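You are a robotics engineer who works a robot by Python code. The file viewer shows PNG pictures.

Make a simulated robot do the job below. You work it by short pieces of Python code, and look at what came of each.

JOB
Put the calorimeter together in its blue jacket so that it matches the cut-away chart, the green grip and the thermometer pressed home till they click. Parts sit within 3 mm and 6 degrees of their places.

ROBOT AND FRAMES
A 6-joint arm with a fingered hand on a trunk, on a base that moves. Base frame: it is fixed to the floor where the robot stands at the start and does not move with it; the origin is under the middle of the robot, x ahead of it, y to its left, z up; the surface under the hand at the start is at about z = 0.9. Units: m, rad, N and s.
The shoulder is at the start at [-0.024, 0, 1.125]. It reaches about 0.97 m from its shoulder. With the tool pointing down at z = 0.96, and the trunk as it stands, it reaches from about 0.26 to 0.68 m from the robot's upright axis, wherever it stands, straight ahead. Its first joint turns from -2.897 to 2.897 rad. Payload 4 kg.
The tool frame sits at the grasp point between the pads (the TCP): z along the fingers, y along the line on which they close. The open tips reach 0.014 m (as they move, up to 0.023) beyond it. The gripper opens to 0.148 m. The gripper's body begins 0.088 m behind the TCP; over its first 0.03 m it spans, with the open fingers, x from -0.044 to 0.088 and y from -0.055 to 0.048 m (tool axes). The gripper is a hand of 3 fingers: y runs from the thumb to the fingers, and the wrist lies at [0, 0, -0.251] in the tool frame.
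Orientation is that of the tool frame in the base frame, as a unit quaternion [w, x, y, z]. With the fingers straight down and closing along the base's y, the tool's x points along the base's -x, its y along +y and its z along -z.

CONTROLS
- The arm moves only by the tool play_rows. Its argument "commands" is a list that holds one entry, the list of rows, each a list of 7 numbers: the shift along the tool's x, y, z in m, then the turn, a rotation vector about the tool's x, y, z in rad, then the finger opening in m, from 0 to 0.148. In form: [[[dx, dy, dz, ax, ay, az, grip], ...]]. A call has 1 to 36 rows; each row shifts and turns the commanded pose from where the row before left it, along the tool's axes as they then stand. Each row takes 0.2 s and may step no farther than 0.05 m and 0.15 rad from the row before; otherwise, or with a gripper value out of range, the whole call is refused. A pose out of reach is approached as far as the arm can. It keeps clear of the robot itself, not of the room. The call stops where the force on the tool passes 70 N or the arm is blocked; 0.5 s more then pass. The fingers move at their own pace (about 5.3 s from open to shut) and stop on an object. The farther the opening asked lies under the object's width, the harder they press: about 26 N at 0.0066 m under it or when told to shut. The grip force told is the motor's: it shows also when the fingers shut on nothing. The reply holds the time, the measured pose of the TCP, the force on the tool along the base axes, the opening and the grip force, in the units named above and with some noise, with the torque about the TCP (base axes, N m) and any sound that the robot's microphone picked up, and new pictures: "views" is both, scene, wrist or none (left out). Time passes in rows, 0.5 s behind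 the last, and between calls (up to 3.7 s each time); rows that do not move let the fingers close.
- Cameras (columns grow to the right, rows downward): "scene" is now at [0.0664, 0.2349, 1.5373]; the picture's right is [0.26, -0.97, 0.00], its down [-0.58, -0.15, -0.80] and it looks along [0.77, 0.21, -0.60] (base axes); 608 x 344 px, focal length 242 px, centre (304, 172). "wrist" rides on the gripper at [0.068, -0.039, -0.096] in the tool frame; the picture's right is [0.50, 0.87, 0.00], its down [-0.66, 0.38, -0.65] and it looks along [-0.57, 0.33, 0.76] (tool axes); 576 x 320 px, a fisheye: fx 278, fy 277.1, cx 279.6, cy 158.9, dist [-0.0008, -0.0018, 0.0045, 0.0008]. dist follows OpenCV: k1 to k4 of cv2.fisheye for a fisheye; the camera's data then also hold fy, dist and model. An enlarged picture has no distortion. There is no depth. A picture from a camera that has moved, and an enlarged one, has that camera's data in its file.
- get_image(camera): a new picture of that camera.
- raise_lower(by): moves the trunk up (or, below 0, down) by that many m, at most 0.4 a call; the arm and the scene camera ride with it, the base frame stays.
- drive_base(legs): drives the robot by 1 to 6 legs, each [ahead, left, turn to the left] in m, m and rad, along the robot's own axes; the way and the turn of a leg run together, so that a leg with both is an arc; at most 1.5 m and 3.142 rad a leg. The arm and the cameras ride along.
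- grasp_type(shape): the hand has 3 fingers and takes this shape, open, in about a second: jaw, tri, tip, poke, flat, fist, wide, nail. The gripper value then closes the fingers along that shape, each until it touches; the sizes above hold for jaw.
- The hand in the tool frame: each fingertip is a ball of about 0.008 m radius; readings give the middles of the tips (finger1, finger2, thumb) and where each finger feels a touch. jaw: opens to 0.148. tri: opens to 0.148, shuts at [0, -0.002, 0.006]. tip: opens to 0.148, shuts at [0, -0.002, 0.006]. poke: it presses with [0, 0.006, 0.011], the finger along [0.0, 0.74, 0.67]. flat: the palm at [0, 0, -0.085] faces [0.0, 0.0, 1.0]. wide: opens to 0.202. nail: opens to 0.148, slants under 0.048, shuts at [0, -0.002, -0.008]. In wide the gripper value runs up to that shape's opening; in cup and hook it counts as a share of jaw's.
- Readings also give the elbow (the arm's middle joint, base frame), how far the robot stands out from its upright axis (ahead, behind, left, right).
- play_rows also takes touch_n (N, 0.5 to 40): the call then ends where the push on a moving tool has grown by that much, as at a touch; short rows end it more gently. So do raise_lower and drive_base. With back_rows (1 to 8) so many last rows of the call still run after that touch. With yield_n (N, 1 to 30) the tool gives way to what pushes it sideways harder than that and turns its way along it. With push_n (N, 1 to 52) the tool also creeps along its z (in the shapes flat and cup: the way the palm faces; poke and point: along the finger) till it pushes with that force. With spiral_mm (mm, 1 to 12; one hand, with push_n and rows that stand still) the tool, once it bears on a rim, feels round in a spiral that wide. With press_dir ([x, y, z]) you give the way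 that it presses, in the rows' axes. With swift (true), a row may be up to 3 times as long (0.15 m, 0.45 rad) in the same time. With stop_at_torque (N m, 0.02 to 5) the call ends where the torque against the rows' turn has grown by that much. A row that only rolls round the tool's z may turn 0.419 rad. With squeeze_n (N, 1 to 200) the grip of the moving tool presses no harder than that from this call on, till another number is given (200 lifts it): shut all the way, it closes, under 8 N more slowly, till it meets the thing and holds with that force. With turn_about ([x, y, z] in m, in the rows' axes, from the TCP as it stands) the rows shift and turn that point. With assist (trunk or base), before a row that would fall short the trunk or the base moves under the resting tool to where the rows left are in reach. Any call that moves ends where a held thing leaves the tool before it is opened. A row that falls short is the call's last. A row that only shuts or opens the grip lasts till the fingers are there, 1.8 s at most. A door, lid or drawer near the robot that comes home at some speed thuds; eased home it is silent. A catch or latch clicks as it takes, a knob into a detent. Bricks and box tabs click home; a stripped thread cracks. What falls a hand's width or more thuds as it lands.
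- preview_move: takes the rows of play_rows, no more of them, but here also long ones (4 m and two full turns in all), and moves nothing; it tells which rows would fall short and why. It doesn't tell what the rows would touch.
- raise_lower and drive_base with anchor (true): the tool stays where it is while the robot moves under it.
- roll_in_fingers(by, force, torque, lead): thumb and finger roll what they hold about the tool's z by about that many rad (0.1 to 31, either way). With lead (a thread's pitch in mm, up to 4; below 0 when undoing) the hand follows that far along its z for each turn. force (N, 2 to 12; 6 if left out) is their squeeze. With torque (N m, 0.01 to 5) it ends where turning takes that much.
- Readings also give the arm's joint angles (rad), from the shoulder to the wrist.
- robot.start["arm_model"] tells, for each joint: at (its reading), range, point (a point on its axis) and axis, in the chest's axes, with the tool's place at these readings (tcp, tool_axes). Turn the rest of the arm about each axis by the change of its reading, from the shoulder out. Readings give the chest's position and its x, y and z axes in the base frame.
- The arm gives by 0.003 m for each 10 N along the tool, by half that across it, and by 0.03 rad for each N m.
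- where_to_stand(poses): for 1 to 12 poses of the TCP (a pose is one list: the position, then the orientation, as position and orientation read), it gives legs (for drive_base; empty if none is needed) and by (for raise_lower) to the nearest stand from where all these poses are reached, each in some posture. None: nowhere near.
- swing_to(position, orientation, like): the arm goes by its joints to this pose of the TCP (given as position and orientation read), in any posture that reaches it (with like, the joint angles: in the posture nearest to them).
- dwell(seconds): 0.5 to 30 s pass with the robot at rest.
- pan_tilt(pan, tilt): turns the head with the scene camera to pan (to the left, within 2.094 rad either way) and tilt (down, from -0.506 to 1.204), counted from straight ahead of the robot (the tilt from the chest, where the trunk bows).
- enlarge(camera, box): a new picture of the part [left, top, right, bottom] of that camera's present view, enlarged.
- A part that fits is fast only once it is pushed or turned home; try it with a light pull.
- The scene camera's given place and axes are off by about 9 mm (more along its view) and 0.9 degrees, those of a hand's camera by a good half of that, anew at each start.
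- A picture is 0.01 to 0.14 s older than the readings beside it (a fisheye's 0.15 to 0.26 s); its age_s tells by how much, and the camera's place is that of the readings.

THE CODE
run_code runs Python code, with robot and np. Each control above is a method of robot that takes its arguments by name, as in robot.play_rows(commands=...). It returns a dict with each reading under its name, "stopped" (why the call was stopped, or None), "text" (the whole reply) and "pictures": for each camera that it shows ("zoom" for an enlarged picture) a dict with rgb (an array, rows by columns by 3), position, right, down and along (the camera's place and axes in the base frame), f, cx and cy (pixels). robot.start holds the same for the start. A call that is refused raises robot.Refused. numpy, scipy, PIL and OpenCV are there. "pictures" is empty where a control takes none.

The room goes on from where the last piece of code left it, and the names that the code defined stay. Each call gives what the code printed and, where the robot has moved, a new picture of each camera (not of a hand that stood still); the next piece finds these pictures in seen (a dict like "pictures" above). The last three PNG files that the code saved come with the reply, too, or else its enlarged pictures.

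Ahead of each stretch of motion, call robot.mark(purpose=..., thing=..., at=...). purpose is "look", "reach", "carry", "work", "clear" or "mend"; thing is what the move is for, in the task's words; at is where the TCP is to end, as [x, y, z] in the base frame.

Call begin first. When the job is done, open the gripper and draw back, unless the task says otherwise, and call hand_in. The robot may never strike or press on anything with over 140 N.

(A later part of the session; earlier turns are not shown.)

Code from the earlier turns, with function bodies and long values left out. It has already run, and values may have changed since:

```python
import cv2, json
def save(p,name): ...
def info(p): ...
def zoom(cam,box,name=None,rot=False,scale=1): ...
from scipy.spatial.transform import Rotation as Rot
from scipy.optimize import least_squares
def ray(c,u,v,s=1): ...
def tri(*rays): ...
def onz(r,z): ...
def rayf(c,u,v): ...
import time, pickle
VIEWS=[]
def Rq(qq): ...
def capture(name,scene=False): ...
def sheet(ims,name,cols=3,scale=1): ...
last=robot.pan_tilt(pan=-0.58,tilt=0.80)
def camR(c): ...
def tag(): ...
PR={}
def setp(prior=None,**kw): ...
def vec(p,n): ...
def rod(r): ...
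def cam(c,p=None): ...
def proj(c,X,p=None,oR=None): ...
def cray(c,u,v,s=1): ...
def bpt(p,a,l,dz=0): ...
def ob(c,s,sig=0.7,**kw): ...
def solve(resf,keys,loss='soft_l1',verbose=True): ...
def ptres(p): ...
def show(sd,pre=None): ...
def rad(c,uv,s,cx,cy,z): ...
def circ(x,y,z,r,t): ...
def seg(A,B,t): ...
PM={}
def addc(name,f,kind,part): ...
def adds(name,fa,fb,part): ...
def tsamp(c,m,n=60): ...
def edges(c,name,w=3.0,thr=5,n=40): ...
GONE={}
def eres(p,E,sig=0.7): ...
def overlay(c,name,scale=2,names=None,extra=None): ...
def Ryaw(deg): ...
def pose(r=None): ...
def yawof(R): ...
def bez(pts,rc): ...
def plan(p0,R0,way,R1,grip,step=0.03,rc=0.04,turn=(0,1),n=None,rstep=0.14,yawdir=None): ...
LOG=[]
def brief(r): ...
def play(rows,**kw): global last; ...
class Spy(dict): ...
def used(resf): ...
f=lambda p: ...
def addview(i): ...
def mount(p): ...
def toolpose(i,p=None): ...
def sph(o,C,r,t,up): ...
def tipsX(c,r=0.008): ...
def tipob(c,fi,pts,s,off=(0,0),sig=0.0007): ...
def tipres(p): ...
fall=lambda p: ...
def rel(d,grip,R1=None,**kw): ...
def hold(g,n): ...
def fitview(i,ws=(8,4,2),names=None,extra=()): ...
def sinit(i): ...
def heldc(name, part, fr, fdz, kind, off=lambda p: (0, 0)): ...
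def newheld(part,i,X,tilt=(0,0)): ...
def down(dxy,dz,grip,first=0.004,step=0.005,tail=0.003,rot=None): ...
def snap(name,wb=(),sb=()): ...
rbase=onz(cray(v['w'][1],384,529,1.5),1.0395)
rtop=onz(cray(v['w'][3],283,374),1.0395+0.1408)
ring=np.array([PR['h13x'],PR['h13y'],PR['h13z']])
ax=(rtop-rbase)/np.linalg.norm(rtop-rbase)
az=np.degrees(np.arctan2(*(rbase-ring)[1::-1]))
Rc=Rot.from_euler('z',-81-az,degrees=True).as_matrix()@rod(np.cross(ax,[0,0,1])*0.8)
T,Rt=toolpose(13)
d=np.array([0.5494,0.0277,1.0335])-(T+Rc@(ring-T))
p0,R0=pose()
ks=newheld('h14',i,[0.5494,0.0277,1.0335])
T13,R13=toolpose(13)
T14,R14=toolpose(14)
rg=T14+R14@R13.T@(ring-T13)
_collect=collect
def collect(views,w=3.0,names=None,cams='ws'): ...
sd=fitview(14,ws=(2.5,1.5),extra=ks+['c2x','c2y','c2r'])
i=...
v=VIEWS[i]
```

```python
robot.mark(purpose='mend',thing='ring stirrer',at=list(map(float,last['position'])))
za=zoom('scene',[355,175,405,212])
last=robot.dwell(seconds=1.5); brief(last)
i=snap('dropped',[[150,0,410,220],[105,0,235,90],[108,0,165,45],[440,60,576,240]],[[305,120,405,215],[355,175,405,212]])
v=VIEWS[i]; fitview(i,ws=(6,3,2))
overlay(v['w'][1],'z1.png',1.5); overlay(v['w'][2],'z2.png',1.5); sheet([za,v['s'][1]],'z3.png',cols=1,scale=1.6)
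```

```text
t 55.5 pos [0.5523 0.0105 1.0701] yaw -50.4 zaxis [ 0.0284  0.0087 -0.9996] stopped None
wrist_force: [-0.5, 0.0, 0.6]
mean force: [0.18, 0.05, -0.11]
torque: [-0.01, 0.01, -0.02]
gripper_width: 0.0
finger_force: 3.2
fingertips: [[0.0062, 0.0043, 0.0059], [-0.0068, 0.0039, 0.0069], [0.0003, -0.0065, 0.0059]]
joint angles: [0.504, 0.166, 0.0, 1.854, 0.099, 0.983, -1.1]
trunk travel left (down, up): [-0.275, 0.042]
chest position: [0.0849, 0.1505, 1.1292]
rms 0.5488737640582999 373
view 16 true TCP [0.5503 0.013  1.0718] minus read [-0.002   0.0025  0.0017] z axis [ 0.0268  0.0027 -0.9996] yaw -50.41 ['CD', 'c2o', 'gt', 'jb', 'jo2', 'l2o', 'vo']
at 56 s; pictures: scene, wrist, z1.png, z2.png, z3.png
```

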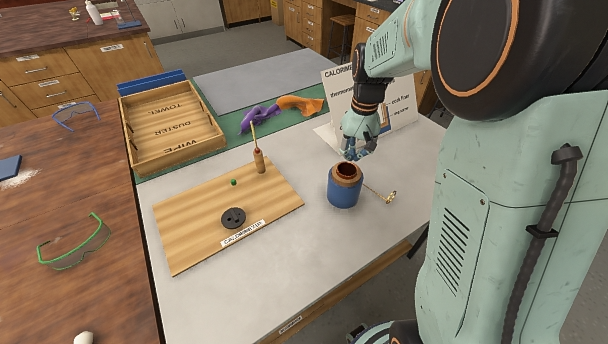

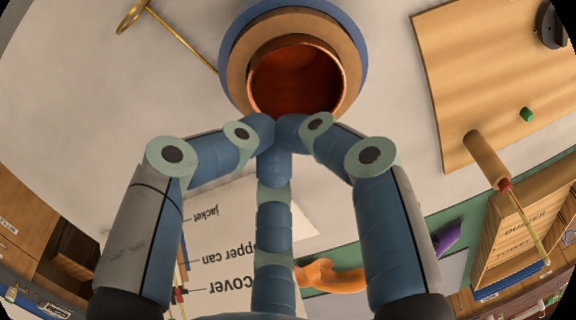

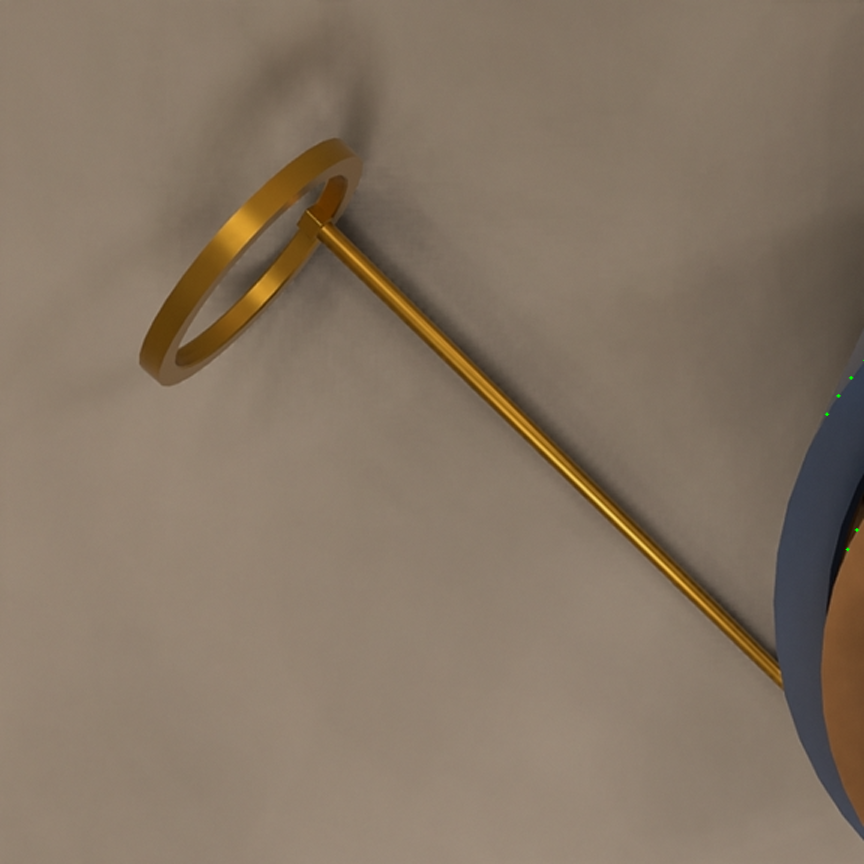

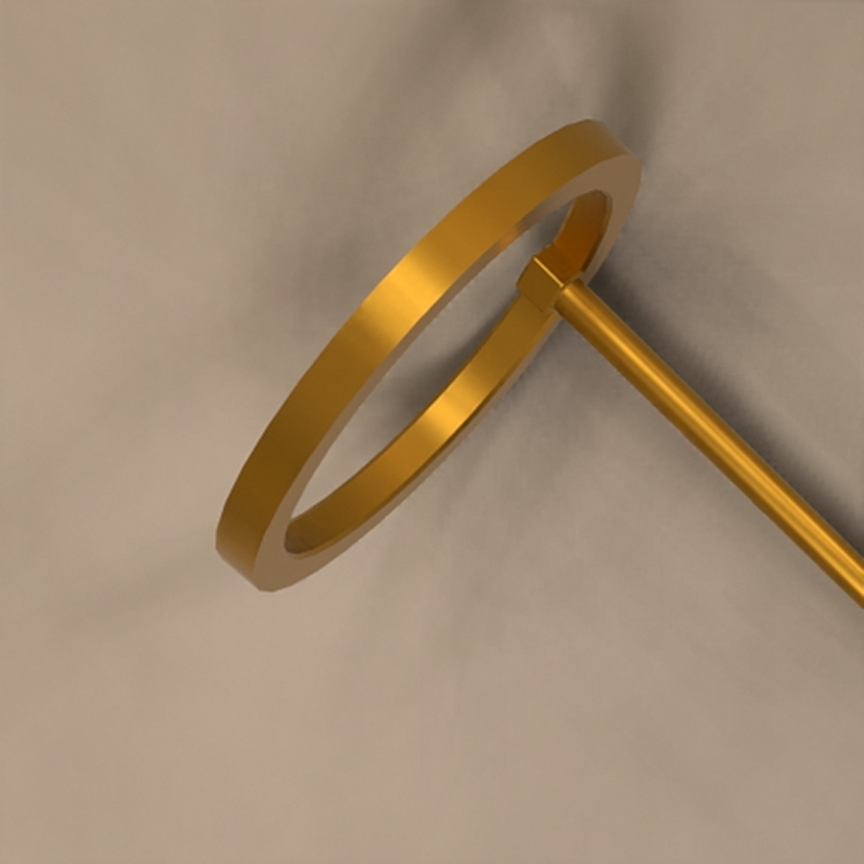

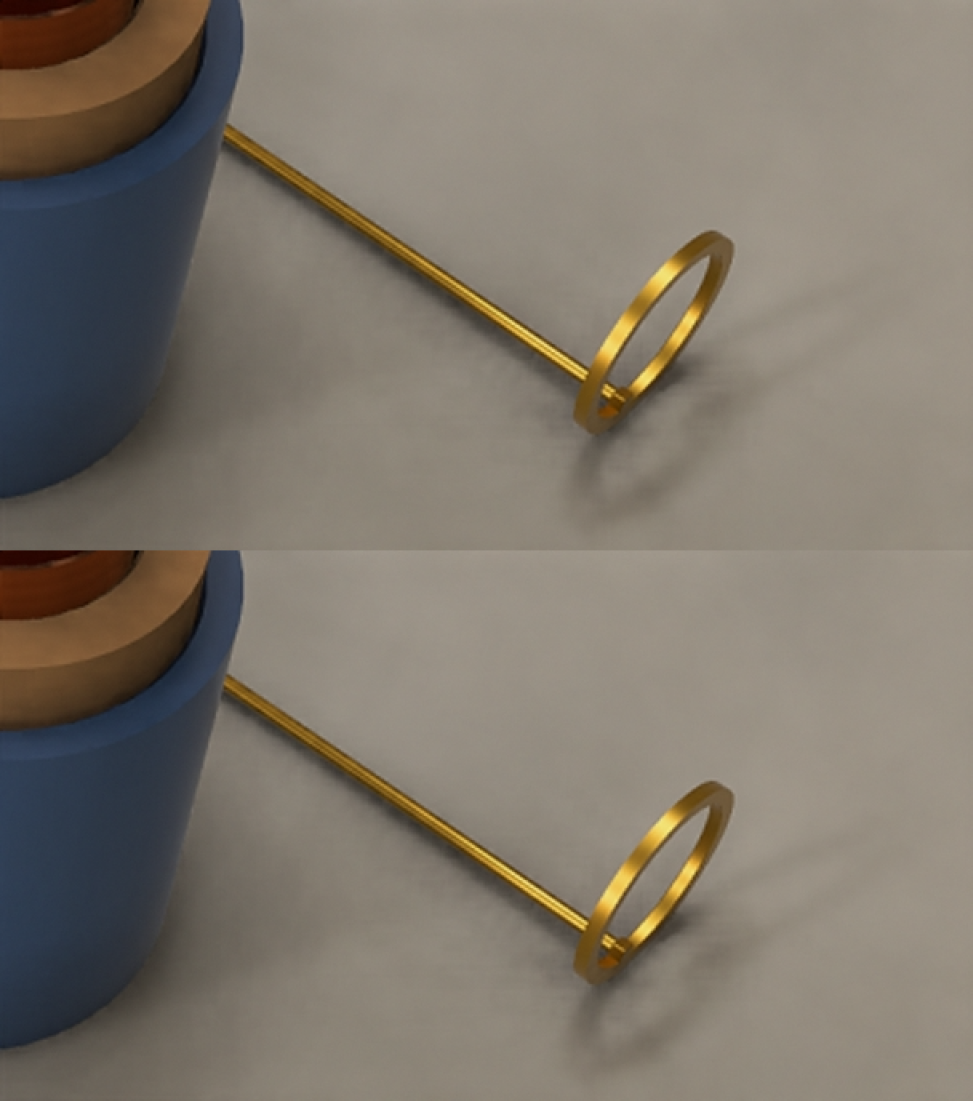

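```python
v=VIEWS[16]
fitview(16,ws=(2,))
cs=v['s'][1]; cw=v['w'][1]; cw2=v['w'][2]
print('ring centre',tri(cray(cw2,428,355,1.5),cray(cs,654,882-550.4,1.6)))
print('block',tri(cray(cw2,546,283,1.5),cray(cs,624,952-550.4,1.6)))
def plane(c,a,b,s):
    o,d1=cray(c,*a,s); _,d2=cray(c,*b,s); n=np.cross(d1,d2); n/=np.linalg.norm(n); return o,n
def line2(p1,p2):
    d=np.cross(p1[1],p2[1]); print('plane angle',np.degrees(np.arcsin(np.linalg.norm(d)))); d/=np.linalg.norm(d)
    x=np.linalg.solve(np.array([p1[1],p2[1],d]),[p1[1]@p1[0],p2[1]@p2[0],0]); return x,d
x,d=line2(plane(cw,(326,233),(781,677),1.5),plane(cs,(226,682-550.4),(585,924-550.4),1.6))
rc_=tri(cray(cw2,428,355,1.5),cray(cs,654,882-550.4,1.6))[0]
if d[0]<0: d=-d
B0=x+d*((rc_-x)@d); print('base',B0,'dir',d,'tip',B0+d*0.143, 'az',np.degrees(np.arctan2(d[1],d[0])))
for s_ in (0.03,0.06,0.08,0.1,0.11,0.12,0.143): print(s_,B0+d*s_,np.hypot(*((B0+d*s_)[:2]-[PR['jx'],PR['jy']])))
# finger joints in the tool frame when nearly shut (view 12): axle caps of finger1 and thumb
t_,Rm=mount(PR); c=VIEWS[12]['w'][0]
def toolray(c,u,v,s):
    d=Rm@np.array([(u/s-c['cx'])/c['f'],(v/s-c['cy'])/c['f'],1]); return t_,d/np.linalg.norm(d)
for c,L in ((VIEWS[12]['w'][0],[(329,540),(118,591)]),(VIEWS[11]['w'][0],[(267,512),(40,565)])):
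  for uv in L:
    o,dd=toolray(c,*uv,1.5); print('thumb joint',o+dd*(0.0100-o[0])/dd[0])
```

```text
rms 0.5225350240352422 374
view 16 true TCP [0.5504 0.0128 1.0717] minus read [-0.0019  0.0023  0.0016] z axis [ 0.0266  0.0034 -0.9996] yaw -50.40 ['CD', 'c2o', 'gt', 'jb', 'jo2', 'l2o', 'vo']
ring centre (array([ 0.4656, -0.0923,  0.9244]), [0.0007, 0.0007])
block (array([ 0.4643, -0.0901,  0.9028]), [0.0006, 0.0006])
plane angle 13.762982766349674
base [ 0.4643 -0.0905  0.9019] dir [ 0.9515  0.306  -0.0328] tip [ 0.6004 -0.0468  0.8972] az 17.828026610249424
0.03 [ 0.4928 -0.0813  0.9009] 0.12285426924659422
0.06 [ 0.5214 -0.0722  0.8999] 0.10382148865785497
0.08 [ 0.5404 -0.066   0.8993] 0.09434854893689724
0.1 [ 0.5594 -0.0599  0.8986] 0.08845076365231996
0.11 [ 0.569  -0.0569  0.8983] 0.08708708394230806
0.12 [ 0.5785 -0.0538  0.898 ] 0.08685947397765267
0.143 [ 0.6004 -0.0468  0.8972] 0.09061838886408773
thumb joint [ 0.01   -0.0187 -0.0148]
thumb joint [ 0.01   -0.0405 -0.0391]
thumb joint [ 0.01   -0.0279 -0.0146]
thumb joint [ 0.01   -0.0483 -0.0395]
at 56 s; pictures: none, as the robot has not moved
```

```python
for row in ([0,0,0],[0,0,-3.0],[3.0,0,0]):
    r=robot.preview_move(commands=[[row+[0,0,0,0]]]); print(r['text']); print([k for k in r])
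# dead-reckoned commanded pose
pc=np.array([0.4442,0.3203,1.2338]); Rc_=Ryaw(8.37)
for rows,kw,r in LOG:
    for row in rows:
        pc=pc+Rc_@np.array(row[:3]); Rc_=Rc_@rod(row[3:6])
    p_,R_=pose(r); print(pc,p_-pc,Rc_[:,2],R_[:,2]-Rc_[:,2],round(yawof(R_)-yawof(Rc_),2))
```

```text
every row is in reach
fingertips at the last pose, as now bent (base frame): [[0.552, 0.019, 1.064], [0.559, 0.008, 1.064], [0.546, 0.006, 1.064]]
['stopped', 'text', 'every row is in reach', 'fingertips at the last pose, as now bent (base frame)', 'pictures']
Traceback (most recent call last):
  File "code43", line 3, in <module>
    r=robot.preview_move(commands=[[row+[0,0,0,0]]]); print(r['text']); print([k for k in r])
Refused: -3.0 is not a number from -1.5 to 1.5
at 56 s; pictures: scene, wrist
```

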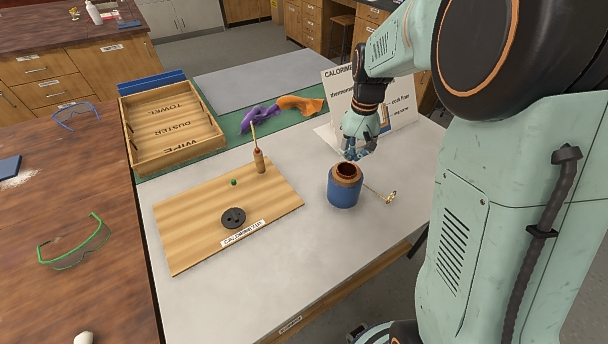

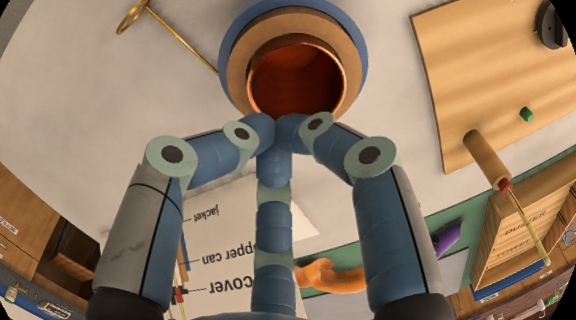

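```python
KEY='fingertips at the last pose, as now bent (base frame)'
for row in ([0,0,-1.5],[1.5,0,0]):
    r=robot.preview_move(commands=[[row+[0,0,0,0]]]); print(r['text'])
pc=np.array([0.4442,0.3203,1.2338]); Rc_=Ryaw(8.37)
for rows,kw,r in LOG:
    for row in rows:
        pc=pc+Rc_@np.array(row[:3]); Rc_=Rc_@rod(row[3:6])
    p_,R_=pose(r); print(pc,p_-pc,Rc_[:,2],R_[:,2]-Rc_[:,2],round(yawof(R_)-yawof(Rc_),2))
```

```text
would fall short: row 1 (row 1: joint 5 at its end (1 is at the shoulder); short by 1.159 m and 0.0 rad; no clear posture reaches the last pose from here; with assist the robot looks for a place from which the rows are in reach)
fingertips at the last pose, as now bent (base frame): [[0.503, 0.007, 2.563], [0.51, -0.004, 2.563], [0.497, -0.005, 2.563]]
would fall short: row 1 (row 1: the arm would meet the robot's body; short by 0.848 m and 0.0 rad; no clear posture reaches the last pose from here; it does with the base 0.0 m ahead and 0.6 to the left; with assist the robot looks for a place from which the rows are in reach)
fingertips at the last pose, as now bent (base frame): [[-0.405, 1.174, 1.041], [-0.398, 1.163, 1.042], [-0.411, 1.161, 1.041]]
[0.6656 0.246  1.0446] [-0.0001 -0.0002 -0.0015] [-0.002  -0.0001 -1.    ] [ 0.0001 -0.0005 -0.    ] -0.01
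[0.6677 0.2476 1.0021] [-0.0002  0.     -0.0007] [-0.002  -0.0001 -1.    ] [ 0.0027 -0.0017 -0.    ] -0.01
[0.6677 0.2476 1.0021] [-0.0002 -0.0001 -0.0007] [-0.002  -0.0001 -1.    ] [ 0.0027 -0.0017 -0.    ] -0.01
[0.5502 0.0279 1.0981] [-0.0004  0.0008 -0.0002] [-0.002  -0.0001 -1.    ] [ 0.002   0.0001 -0.    ] -0.01
[0.5503 0.0267 1.0126] [-0.0011  0.001   0.002 ] [-0.002  -0.0001 -1.    ] [ 0.002   0.0001 -0.    ] -0.01
[0.5503 0.0267 1.0126] [-0.0011  0.001   0.0019] [-0.002  -0.0001 -1.    ] [ 0.0027 -0.0017 -0.    ] -0.01
[0.6978 0.4218 1.0021] [0.0001 0.0011 0.0007] [-0.0027  0.0017 -1.    ] [ 0.0027 -0.0017 -0.    ] -0.02
[0.6983 0.4226 1.0011] [-0.0001 -0.0005  0.0013] [-0.0027  0.0017 -1.    ] [ 0.0034 -0.0036 -0.    ] -0.02
[0.5507 0.0279 1.1128] [0.0001 0.0004 0.0013] [-0.0027  0.0017 -1.    ] [ 0.0034 -0.0036 -0.    ] -0.02
[0.5493 0.026  1.0238] [ 0.0004 -0.0003  0.0036] [ 0.0053  0.0017 -1.    ] [-0.0053 -0.0017 -0.    ] -0.02
[0.5493 0.026  1.0238] [ 0.0004 -0.0003  0.0034] [ 0.0053  0.0017 -1.    ] [-0.0053 -0.0017 -0.    ] -0.02
[0.5639 0.4623 1.0414] [0.0013 0.0008 0.003 ] [ 0.0053  0.0017 -1.    ] [0.0016 0.0028 0.    ] 0.08
[0.5639 0.4619 1.0414] [0.0022 0.0004 0.0021] [-0.0016 -0.0028 -1.    ] [ 0.0032 -0.0014  0.    ] 0.19
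[0.5495 0.0079 1.1683] [-0.0002 -0.0012  0.0037] [-0.0063  0.0046 -1.    ] [ 0.0021  0.0002 -0.    ] -0.01
[0.5495 0.01   1.1624] [-0.0007 -0.0013  0.0032] [ 0.0335  0.0073 -0.9994] [-0.0042  0.0032 -0.0001] -0.28
[0.551  0.01   1.0666] [0.0014 0.0005 0.0035] [ 0.0335  0.0073 -0.9994] [-0.0042  0.0032 -0.0001] -0.28
at 56 s; pictures: scene, wrist
```

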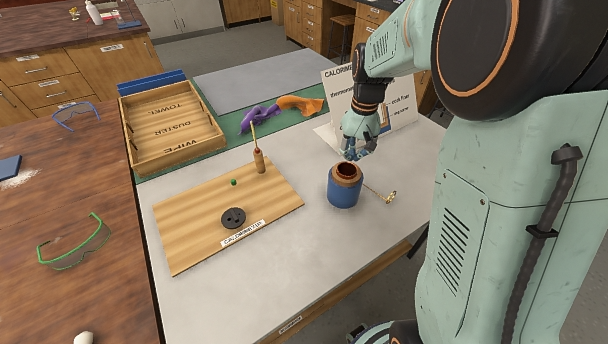

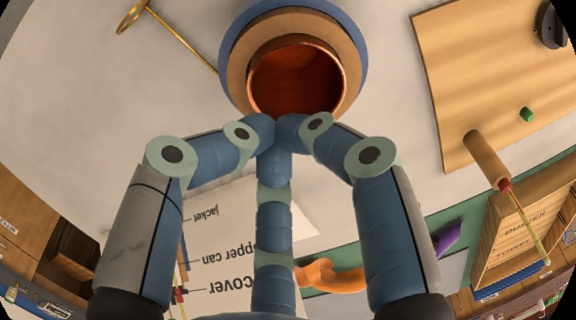

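```python
def sync():
    global CMD
    rng=np.random.default_rng(0); D=[]
    for k in range(12):
        d=np.zeros(3); d[k%3]=(0.02 if k>=6 else 1.2)*(1 if (k//3)%2 else -1); d+=rng.uniform(-.002,.002,3)
        rv=np.array([[0,0,0],[0,0,3.1],[3.1,0,0],[0,3.1,0]][k%4],float)
        D.append((d,rod(rv),np.mean(robot.preview_move(commands=[[[*map(float,d),*map(float,rv),0.0]]])[KEY],0)))
    p0,R0=pose()
    f=lambda x:np.concatenate([x[:3]+rod(x[3:6])@R0@(d+Rr@x[6:9])-m for d,Rr,m in D])
    s=least_squares(f,np.r_[p0,np.zeros(6)]); CMD=[s.x[:3],rod(s.x[3:6])@R0]
    print('cmd',CMD[0],CMD[1][:,2],round(yawof(CMD[1]),2),'fit',np.round(np.abs(s.fun).max(),4))
t0=time.time(); sync(); print(time.time()-t0)
def play(rows,**kw):
    global last
    last=robot.play_rows(commands=[rows],**kw); LOG.append((rows,kw,last)); brief(last)
    if last['stopped'] or any(k in kw for k in ('push_n','yield_n','spiral_mm')): sync()
    else:
        for row in rows: CMD[0]=CMD[0]+CMD[1]@np.array(row[:3]); CMD[1]=CMD[1]@rod(row[3:6])
    p_,R_=pose(); print('read-cmd',p_-CMD[0],R_[:,2]-CMD[1][:,2]); last['cmd']=[x.copy() for x in CMD]
    return last
def go(way,R1,grip,**kw): return plan(CMD[0],CMD[1],way,CMD[1] if R1 is None else R1,grip,**kw)[0]
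def rel(d,grip,R1=None,**kw): return go([CMD[0]+x for x in np.atleast_2d(d)],R1,grip,**kw)
A_=onz(cray(cw,326,233,1.5),0.9058); B_=onz(cray(cw,781,677,1.5),0.9026); print(A_,B_,np.degrees(np.arctan2(*(B_-A_)[1::-1])))
A_=onz(cray(cs,585,924-550.4,1.6),0.9056); B_=onz(cray(cs,226,682-550.4,1.6),0.9026); print(A_,B_,np.degrees(np.arctan2(*(B_-A_)[1::-1])))
AZ=17.5; u=np.array([np.cos(np.radians(AZ)),np.sin(np.radians(AZ)),0]); wv=np.cross(u,[0,0,1.])
tg=np.array([0.4656,-0.0918,0.972])-0.0035*u
rows=go([[tg[0],tg[1],1.07],tg],Ryaw(AZ-150),0.028,rc=0.05,step=0.025,turn=(0,0.85))
def arc(p0,R0,piv,th,al,n,grip,pin):
    rows=[];Pp,Rp=p0,R0; q0=p0+R0@pin
    for k in range(1,n+1):
        f=k/n; Rk=rod(wv*al*f)@R0; q=piv+rod(wv*th*f)@(q0-piv); Pk=q-Rk@pin
        rows.append([*map(float,Rp.T@(Pk-Pp)),*map(float,Rot.from_matrix(Rp.T@Rk).as_rotvec()),float(grip)]); Pp,Rp=Pk,Rk
    return rows
Rg=Ryaw(AZ-150); pg=tg-[0,0,0.0206]
test=arc(pg,Rg,np.array([0.4656,-0.0918,0.9])-0.002*u,np.radians(70),np.radians(55),10,0,Rg.T@(0.004*u-[0,0,0.006]))
print(len(rows),robot.preview_move(commands=[rows+[[0,0,0.0206,0,0,0,0.]]+test])['text'])
```

```text
cmd [0.5515 0.0109 1.0697] [ 0.0325  0.0079 -0.9994] -50.36 fit 0.0004
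11.13553237915039
[ 0.4661 -0.088   0.9058] [ 0.5657 -0.0559  0.9026] 17.885901117074862
[ 0.4722 -0.0846  0.9056] [ 0.5615 -0.0559  0.9026] 17.86412916939538
15 every row is in reach
fingertips at the last pose, as now bent (base frame): [[0.426, -0.106, 0.921], [0.421, -0.113, 0.912], [0.418, -0.101, 0.912]]
at 56 s; pictures: scene, wrist
```

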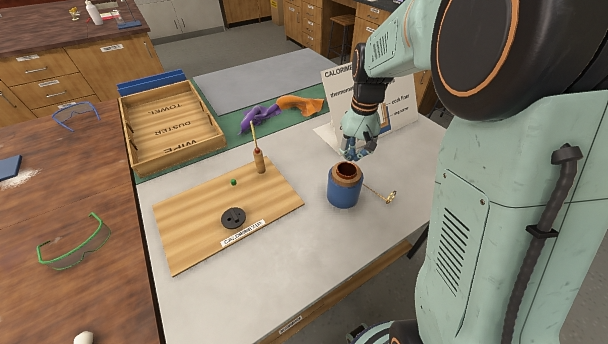

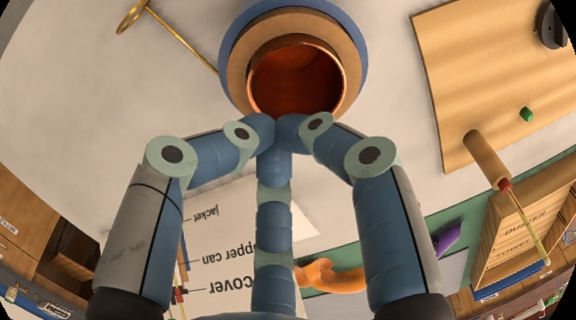

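```python
AZ=17.9; u=np.array([np.cos(np.radians(AZ)),np.sin(np.radians(AZ)),0]); wv=np.cross(u,[0,0,1.])
robot.mark(purpose='mend',thing='ring stirrer',at=[0.462,-0.093,0.951])
rows=go([[tg[0],tg[1],1.07],tg],Ryaw(AZ-150),0.028,rc=0.05,step=0.025,turn=(0,0.85))
play(rows+hold(0.028,3))
i=snap('above ring',[[150,0,410,220],[215,35,335,135],[300,0,576,120],[250,0,500,20]],[[315,150,415,225],[360,175,410,215],[150,140,330,280]])
v=VIEWS[i]; fitview(i,ws=(8,4,2))
overlay(v['w'][1],'z1.png',1.5); overlay(v['w'][2],'z2.png',1.5); overlay(v['s'][0],'z3.png',2.2);
```

```text
t 59.2 pos [ 0.4618 -0.0939  0.9719] yaw -132.1 zaxis [-0.0018 -0.0008 -1.    ] stopped None
wrist_force: [0.6, -0.4, 0.0]
mean force: [-0.18, -0.23, -0.08]
torque: [0.04, -0.04, 0.02]
gripper_width: 0.0294
finger_force: 0.0
fingertips: [[0.0195, 0.0109, 0.006], [-0.0193, 0.011, 0.0059], [-0.0005, -0.0228, 0.0061]]
joint angles: [0.791, 0.279, 0.0, 2.054, 0.14, 0.721, -0.012]
joints allow a turn about the tool's z of: [2.967, -2.967]
trunk travel left (down, up): [-0.275, 0.042]
chest position: [0.0849, 0.1505, 1.1292]
read-cmd [-0.0005 -0.001  -0.0001] [-0.0018 -0.0008  0.    ]
rms 0.3637807956124866 350
view 17 true TCP [ 0.4612 -0.0908  0.9718] minus read [-0.0006  0.0031 -0.0001] z axis [-0.002   0.0027 -1.    ] yaw -132.01 ['CD', 'L1L2', 'L2L4', 'L4L3', 'jb', 'jo2', 'l2o', 'vb', 'vh', 'vo']
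at 59 s; pictures: scene, wrist, z1.png, z2.png, z3.png
```

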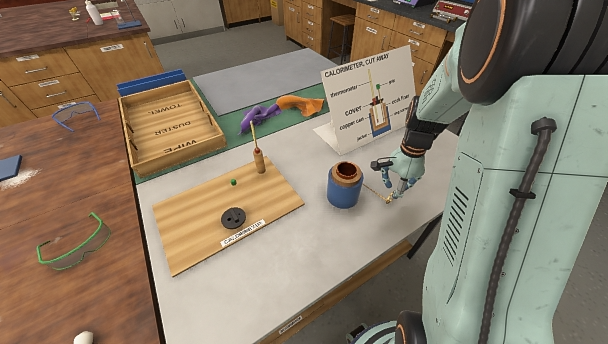

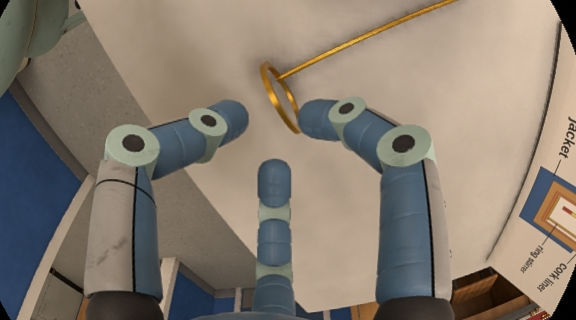

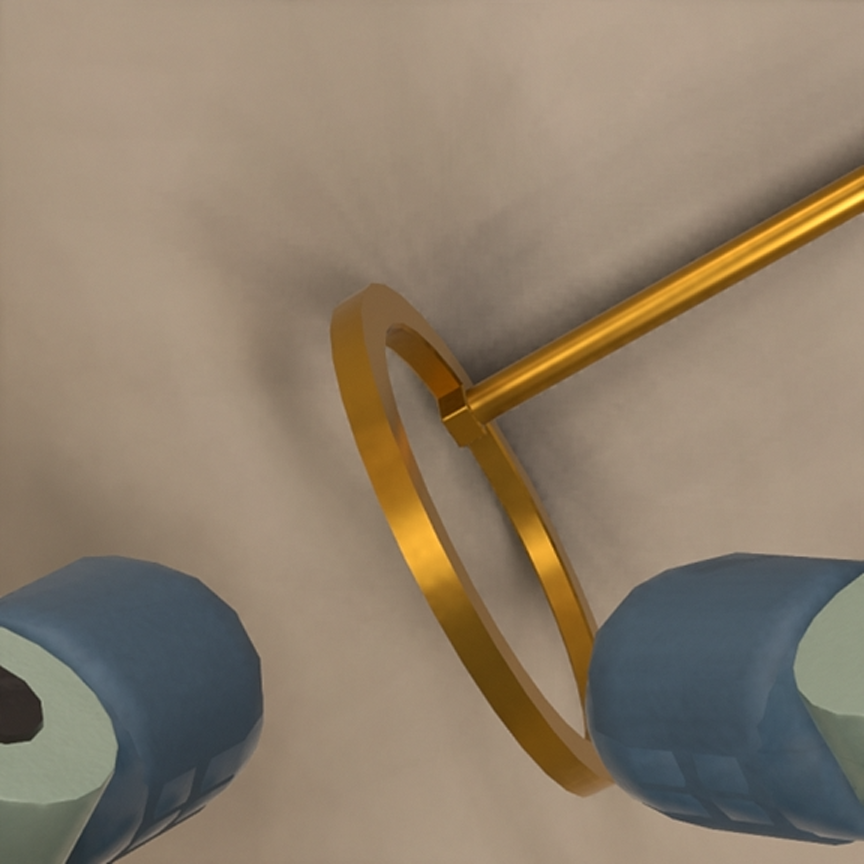

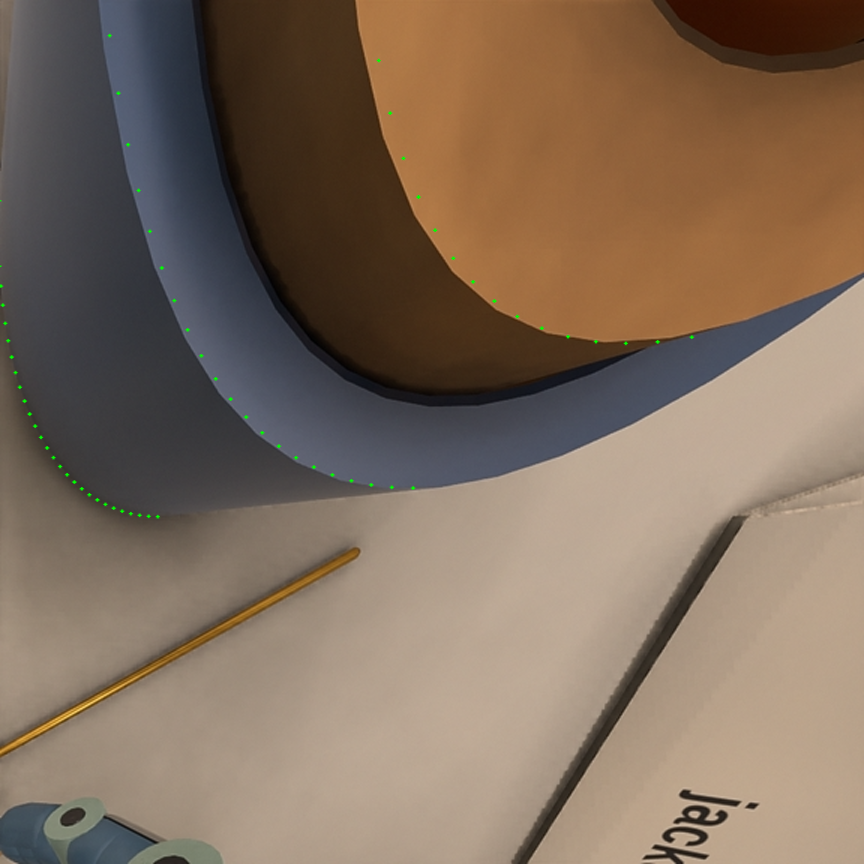

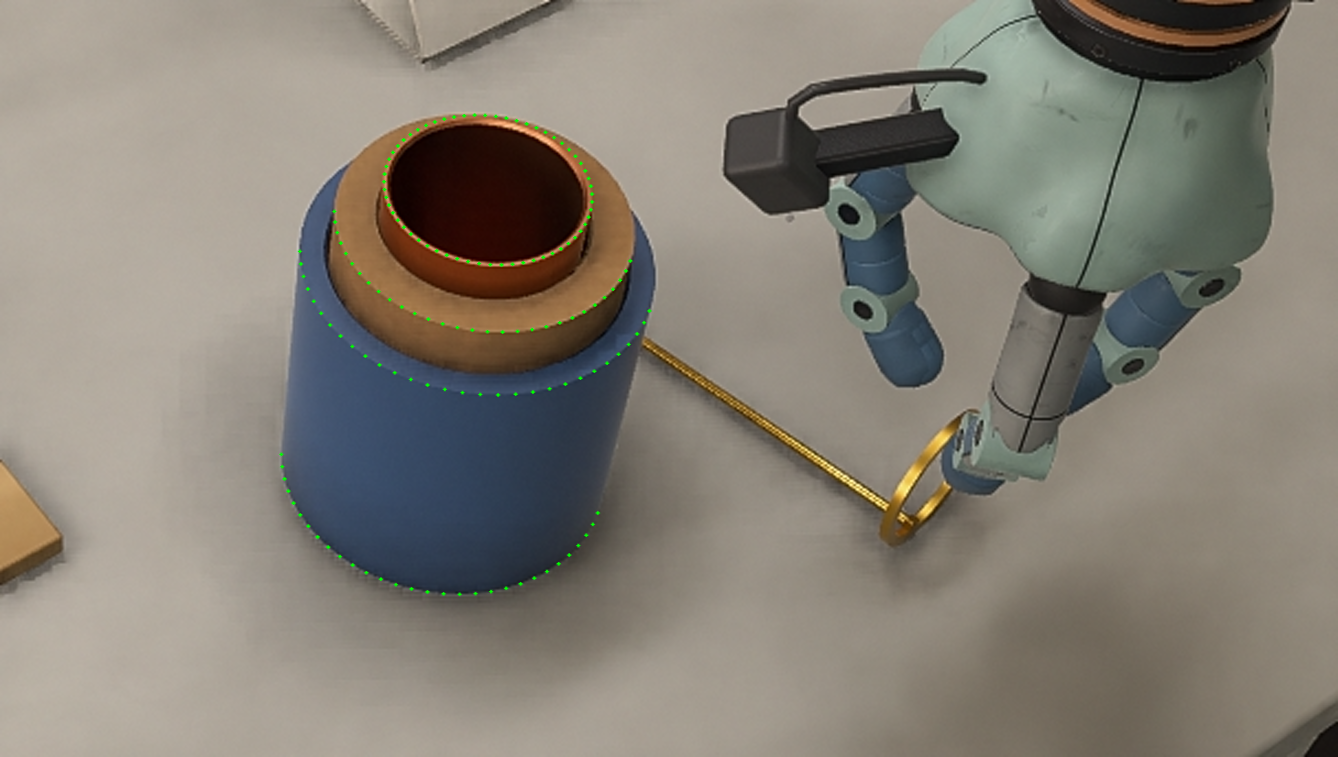

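```python
def goldpts(c,n=150,box=None):
    im=np.asarray(c['rgb']).astype(np.uint8); hsv=cv2.cvtColor(im,cv2.COLOR_RGB2HSV)
    m=((hsv[...,1]>125)&(hsv[...,0]>13)&(hsv[...,0]<32)&(hsv[...,2]>50)).astype(np.uint8)
    cs_,_=cv2.findContours(m,cv2.RETR_LIST,cv2.CHAIN_APPROX_NONE)
    P_=np.vstack([k[:,0] for k in cs_ if len(k)>40]); H,Wd=m.shape
    blue=cv2.dilate(((im[...,2].astype(int)>im[...,0]+5)|(im[...,1].astype(int)>im[...,0]+3)).astype(np.uint8),np.ones((9,9)))
    P_=P_[(P_[:,0]>2)&(P_[:,1]>2)&(P_[:,0]<Wd-3)&(P_[:,1]<H-3)]; P_=P_[blue[P_[:,1],P_[:,0]]==0]
    if box: P_=P_[(P_[:,0]>box[0])&(P_[:,0]<box[2])&(P_[:,1]>box[1])&(P_[:,1]<box[3])]
    return P_[::max(1,len(P_)//n)]+0.5
RO,RI,RR,ROFF,RLEN=0.0246,0.0203,0.0019,0.0189,0.1425
def stir_sdf(C,Rs,o,D):
    o=(o-C)@Rs; D=D@Rs
    t=(-(D@o))[:,None]+np.linspace(-0.027,0.027,181); X=o+D[:,None]*t[...,None]
    qq=np.stack([np.abs(np.hypot(X[...,0],X[...,1])-(RO+RI)/2)-(RO-RI)/2,np.abs(X[...,2])-0.002],-1)
    s=(np.linalg.norm(np.maximum(qq,0),axis=-1)+np.minimum(qq.max(-1),0)).min(1)
    w=o[:2]-[ROFF,0]; tt=-(D[:,:2]@w)/np.sum(D[:,:2]**2,1); z=np.clip(o[2]+tt*D[:,2],0,RLEN-RR)
    Q=np.c_[np.full(len(z),ROFF),np.zeros(len(z)),z]
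    return np.minimum(s,np.linalg.norm(np.cross(Q-o,D),axis=1)-RR)
def rays(c,uv,p=None):
    o,R=cam(c,p); d=np.c_[(uv[:,0]-c['cx'])/c['f'],(uv[:,1]-c['cy'])/c['f'],np.ones(len(uv))]@R.T
    return o,d/np.linalg.norm(d,axis=1)[:,None]
def stirX(C,Rs):
    t=np.linspace(0,6.28,36)
    return [circ(0,0,z,r,t)@Rs.T+C for z in(-0.002,0.002) for r in (RO,RI)]+[np.c_[np.full(20,ROFF),np.zeros(20),np.linspace(0,RLEN,20)]@Rs.T+C]
def stirfit(C,Rs,cams_,gate=0.005):
    data=[]
    for c in cams_:
        o,D=rays(c,goldpts(c,400)); D=D[np.abs(stir_sdf(C,Rs,o,D))<gate]; D=D[::max(1,len(D)//150)]; data.append((o,D))
    f=lambda x:np.concatenate([stir_sdf(C+x[:3],rod(x[3:])@Rs,o,D)/0.0002 for o,D in data])
    s=least_squares(f,np.zeros(6),loss='soft_l1',x_scale=[1e-3]*3+[2e-2]*3)
    s=least_squares(f,s.x,loss='cauchy',x_scale=[1e-3]*3+[2e-2]*3)
    C,Rs=C+s.x[:3],rod(s.x[3:])@Rs
    print('stirrer',C,'axis',Rs[:,2],'rod side',Rs[:,0],'median mm',np.median(np.abs(s.fun))*0.2,[len(D) for o,D in data]); return C,Rs
zz=u+[0,0,-0.028]; zz/=np.linalg.norm(zz); xx=np.array([0,0,-1.])-0.12*wv; xx-=zz*(xx@zz); xx/=np.linalg.norm(xx)
Rs0=np.c_[xx,np.cross(zz,xx),zz]; C0=np.array([0.4656,-0.0918,0.9246])
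Ca,Ra=stirfit(C0,Rs0,[cw,cw2,cs])
Cb,Rb=stirfit(Ca,Ra,[v['w'][0],v['w'][1],v['w'][2]])
T,Rt=toolpose(17); print('TCP',T,'ring rel (u,w,z)',(Cb-T)@np.c_[u,wv,[0,0,1]],(Ca-T)@np.c_[u,wv,[0,0,1]])
overlay(v['w'][1],'z1.png',1.5,extra=stirX(Cb,Rb)); overlay(v['s'][1],'z3.png',2,extra=stirX(Cb,Rb)+tipsX(v['s'][1],0.009));
```

```text
stirrer [ 0.4662 -0.094   0.9213] axis [ 0.951   0.3077 -0.0289] rod side [-0.1028  0.2266 -0.9685] median mm 0.29518163493308835 [180, 175, 166]
stirrer [ 0.4659 -0.095   0.9158] axis [ 0.9516  0.307  -0.0096] rod side [-0.0952  0.2652 -0.9595] median mm 0.23247372627696292 [154, 207, 39]
TCP [ 0.4612 -0.0908  0.9718] ring rel (u,w,z) [ 0.0031  0.0054 -0.056 ] [ 0.0038  0.0045 -0.0505]
at 59 s; pictures: z1.png, z3.png
```

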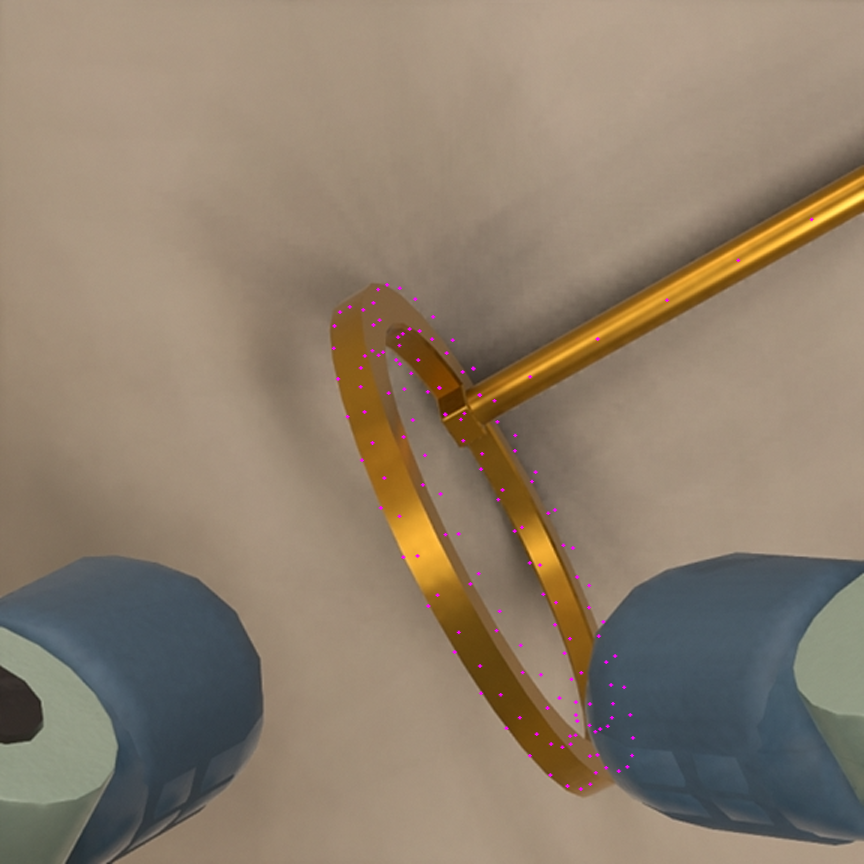

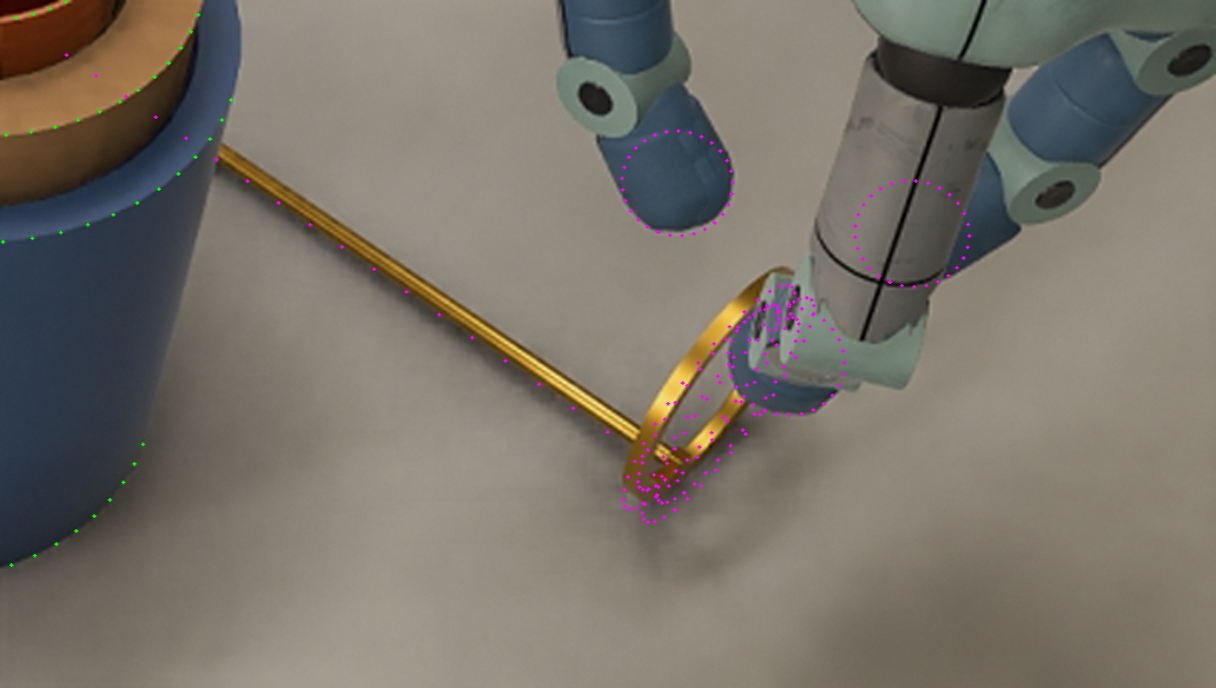

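```python
def goldpts(c,n=150,box=None):
    im=np.asarray(c['rgb']).astype(np.uint8); hsv=cv2.cvtColor(im,cv2.COLOR_RGB2HSV)
    th=np.median(hsv[...,1][(hsv[...,0]<25)&(hsv[...,1]<80)])+(22 if c['k']=='w' else 50)
    m=((hsv[...,1]>th)&(hsv[...,0]>8)&(hsv[...,0]<32)&(hsv[...,2]>40)).astype(np.uint8)
    cs_,_=cv2.findContours(m,cv2.RETR_LIST,cv2.CHAIN_APPROX_NONE)
    P_=np.vstack([k[:,0] for k in cs_ if len(k)>60]); H,Wd=m.shape
    blue=cv2.dilate(((im[...,2].astype(int)>im[...,0].astype(int)+5)|(im[...,1].astype(int)>im[...,0].astype(int)+3)).astype(np.uint8),np.ones((9,9)))
    P_=P_[(P_[:,0]>2)&(P_[:,1]>2)&(P_[:,0]<Wd-3)&(P_[:,1]<H-3)]; P_=P_[blue[P_[:,1],P_[:,0]]==0]
    return P_[::max(1,len(P_)//n)]+0.5
Ca,Ra=stirfit(C0,Rs0,[cw,cw2,cs])
Cb,Rb=stirfit(Ca,Ra,[v['w'][0],v['w'][1],v['w'][2]])
Cc,Rcc=stirfit(Ca,Ra,[v['w'][0],v['w'][1],v['w'][2],cs])
for C in (Ca,Cb,Cc): print('ring rel (u,w,z)',(C-T)@np.c_[u,wv,[0,0,1]])
overlay(v['w'][1],'z1.png',1.5,extra=stirX(Cc,Rcc)); overlay(v['s'][1],'z3.png',2,extra=stirX(Cc,Rcc));
```

```text
stirrer [ 0.4658 -0.0951  0.92  ] axis [ 0.953   0.3004 -0.0395] rod side [-0.1165  0.243  -0.963 ] median mm 0.1722858430030247 [207, 171, 150]
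stirrer [ 0.4662 -0.093   0.9202] axis [ 0.9517  0.3064 -0.0178] rod side [-0.1012  0.2584 -0.9607] median mm 0.12413434554235137 [166, 204, 158]
stirrer [ 0.4666 -0.0921  0.9233] axis [ 0.9526  0.3029 -0.0277] rod side [-0.1173  0.2817 -0.9523] median mm 0.14715604181510084 [166, 204, 158, 150]
ring rel (u,w,z) [ 0.0031  0.0054 -0.0518]
ring rel (u,w,z) [ 0.0041  0.0036 -0.0516]
ring rel (u,w,z) [ 0.0047  0.0028 -0.0485]
at 59 s; pictures: z1.png, z3.png
```

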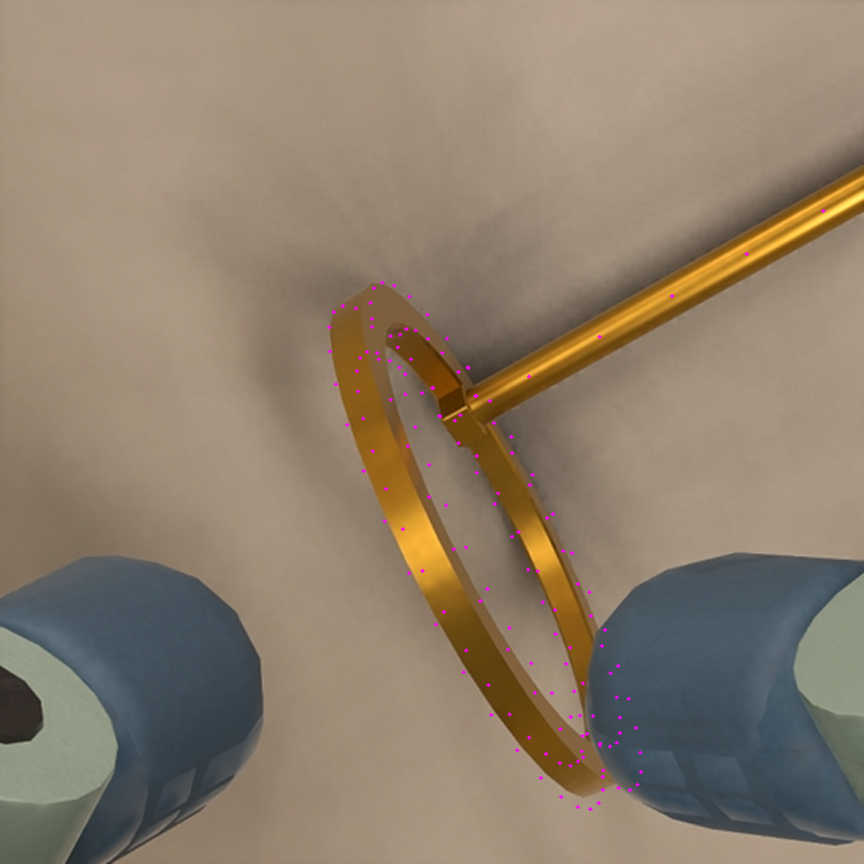

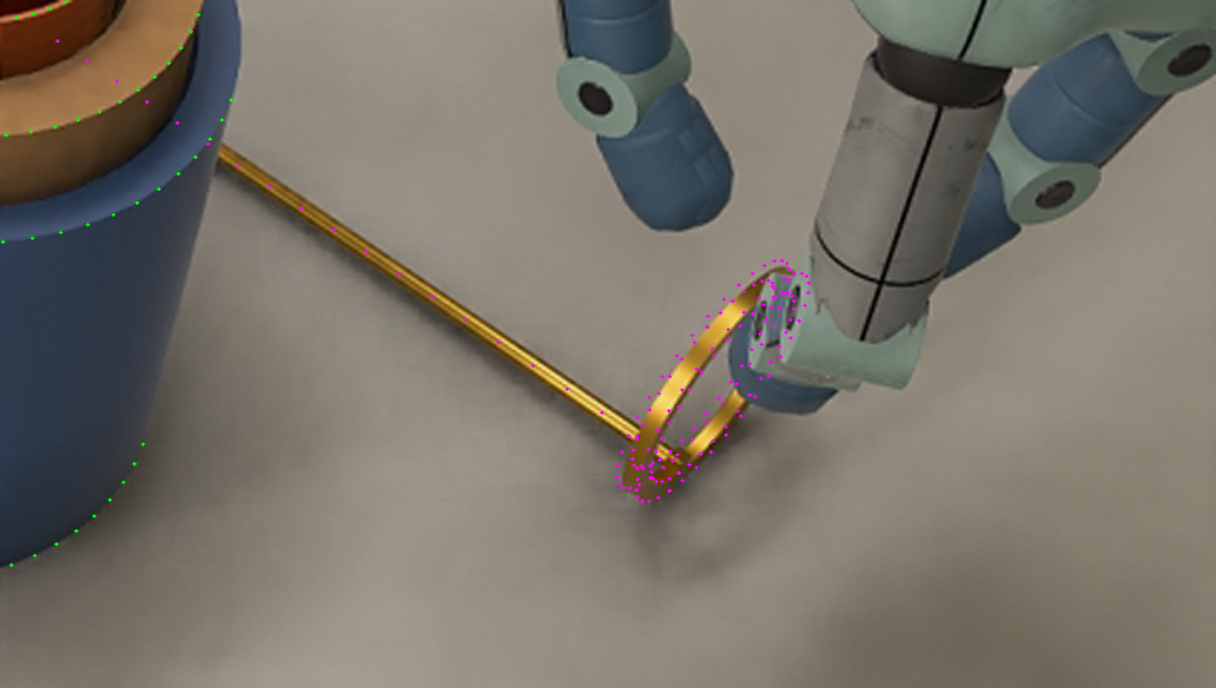

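```python
for RO,RI in ((0.0236,0.0196),(0.0239,0.0199)):
    Ca,Ra=stirfit(Cc,Rcc,[cw,cw2,cs])
    Cb,Rb=stirfit(Cc,Rcc,[v['w'][0],v['w'][1],v['w'][2]])
    Cc,Rcc=stirfit(Cc,Rcc,[v['w'][0],v['w'][1],v['w'][2],cs])
    for C in (Ca,Cb,Cc): print('ring rel (u,w,z)',(C-T)@np.c_[u,wv,[0,0,1]])
overlay(v['w'][1],'z1.png',1.5,extra=stirX(Cc,Rcc));
```

```text
stirrer [ 0.4657 -0.0928  0.9227] axis [ 0.9516  0.3048 -0.0388] rod side [-0.0994  0.1858 -0.9775] median mm 0.21596727881151995 [207, 171, 150]
stirrer [ 0.4664 -0.0908  0.9245] axis [ 0.953   0.3013 -0.0314] rod side [-0.1054  0.2323 -0.9669] median mm 0.1076177682964749 [166, 204, 160]
stirrer [ 0.4662 -0.0918  0.9231] axis [ 0.9521  0.3051 -0.0219] rod side [-0.1042  0.2564 -0.9609] median mm 0.15167256038048446 [166, 204, 160, 150]
ring rel (u,w,z) [ 0.0037  0.0033 -0.0491]
ring rel (u,w,z) [ 0.0049  0.0015 -0.0473]
ring rel (u,w,z) [ 0.0045  0.0025 -0.0487]
stirrer [ 0.4657 -0.0934  0.9221] axis [ 0.9519  0.3039 -0.0399] rod side [-0.1043  0.1985 -0.9745] median mm 0.2183921217878224 [207, 171, 150]
stirrer [ 0.4664 -0.0911  0.924 ] axis [ 0.9528  0.3021 -0.0295] rod side [-0.1056  0.239  -0.9652] median mm 0.11999709277218917 [166, 204, 160]
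stirrer [ 0.4662 -0.0916  0.9233] axis [ 0.9523  0.3044 -0.0239] rod side [-0.1045  0.2513 -0.9623] median mm 0.15310266669492423 [166, 204, 160, 150]
ring rel (u,w,z) [ 0.0035  0.0038 -0.0497]
ring rel (u,w,z) [ 0.0049  0.0018 -0.0478]
ring rel (u,w,z) [ 0.0045  0.0023 -0.0485]
at 59 s; pictures: z1.png
```

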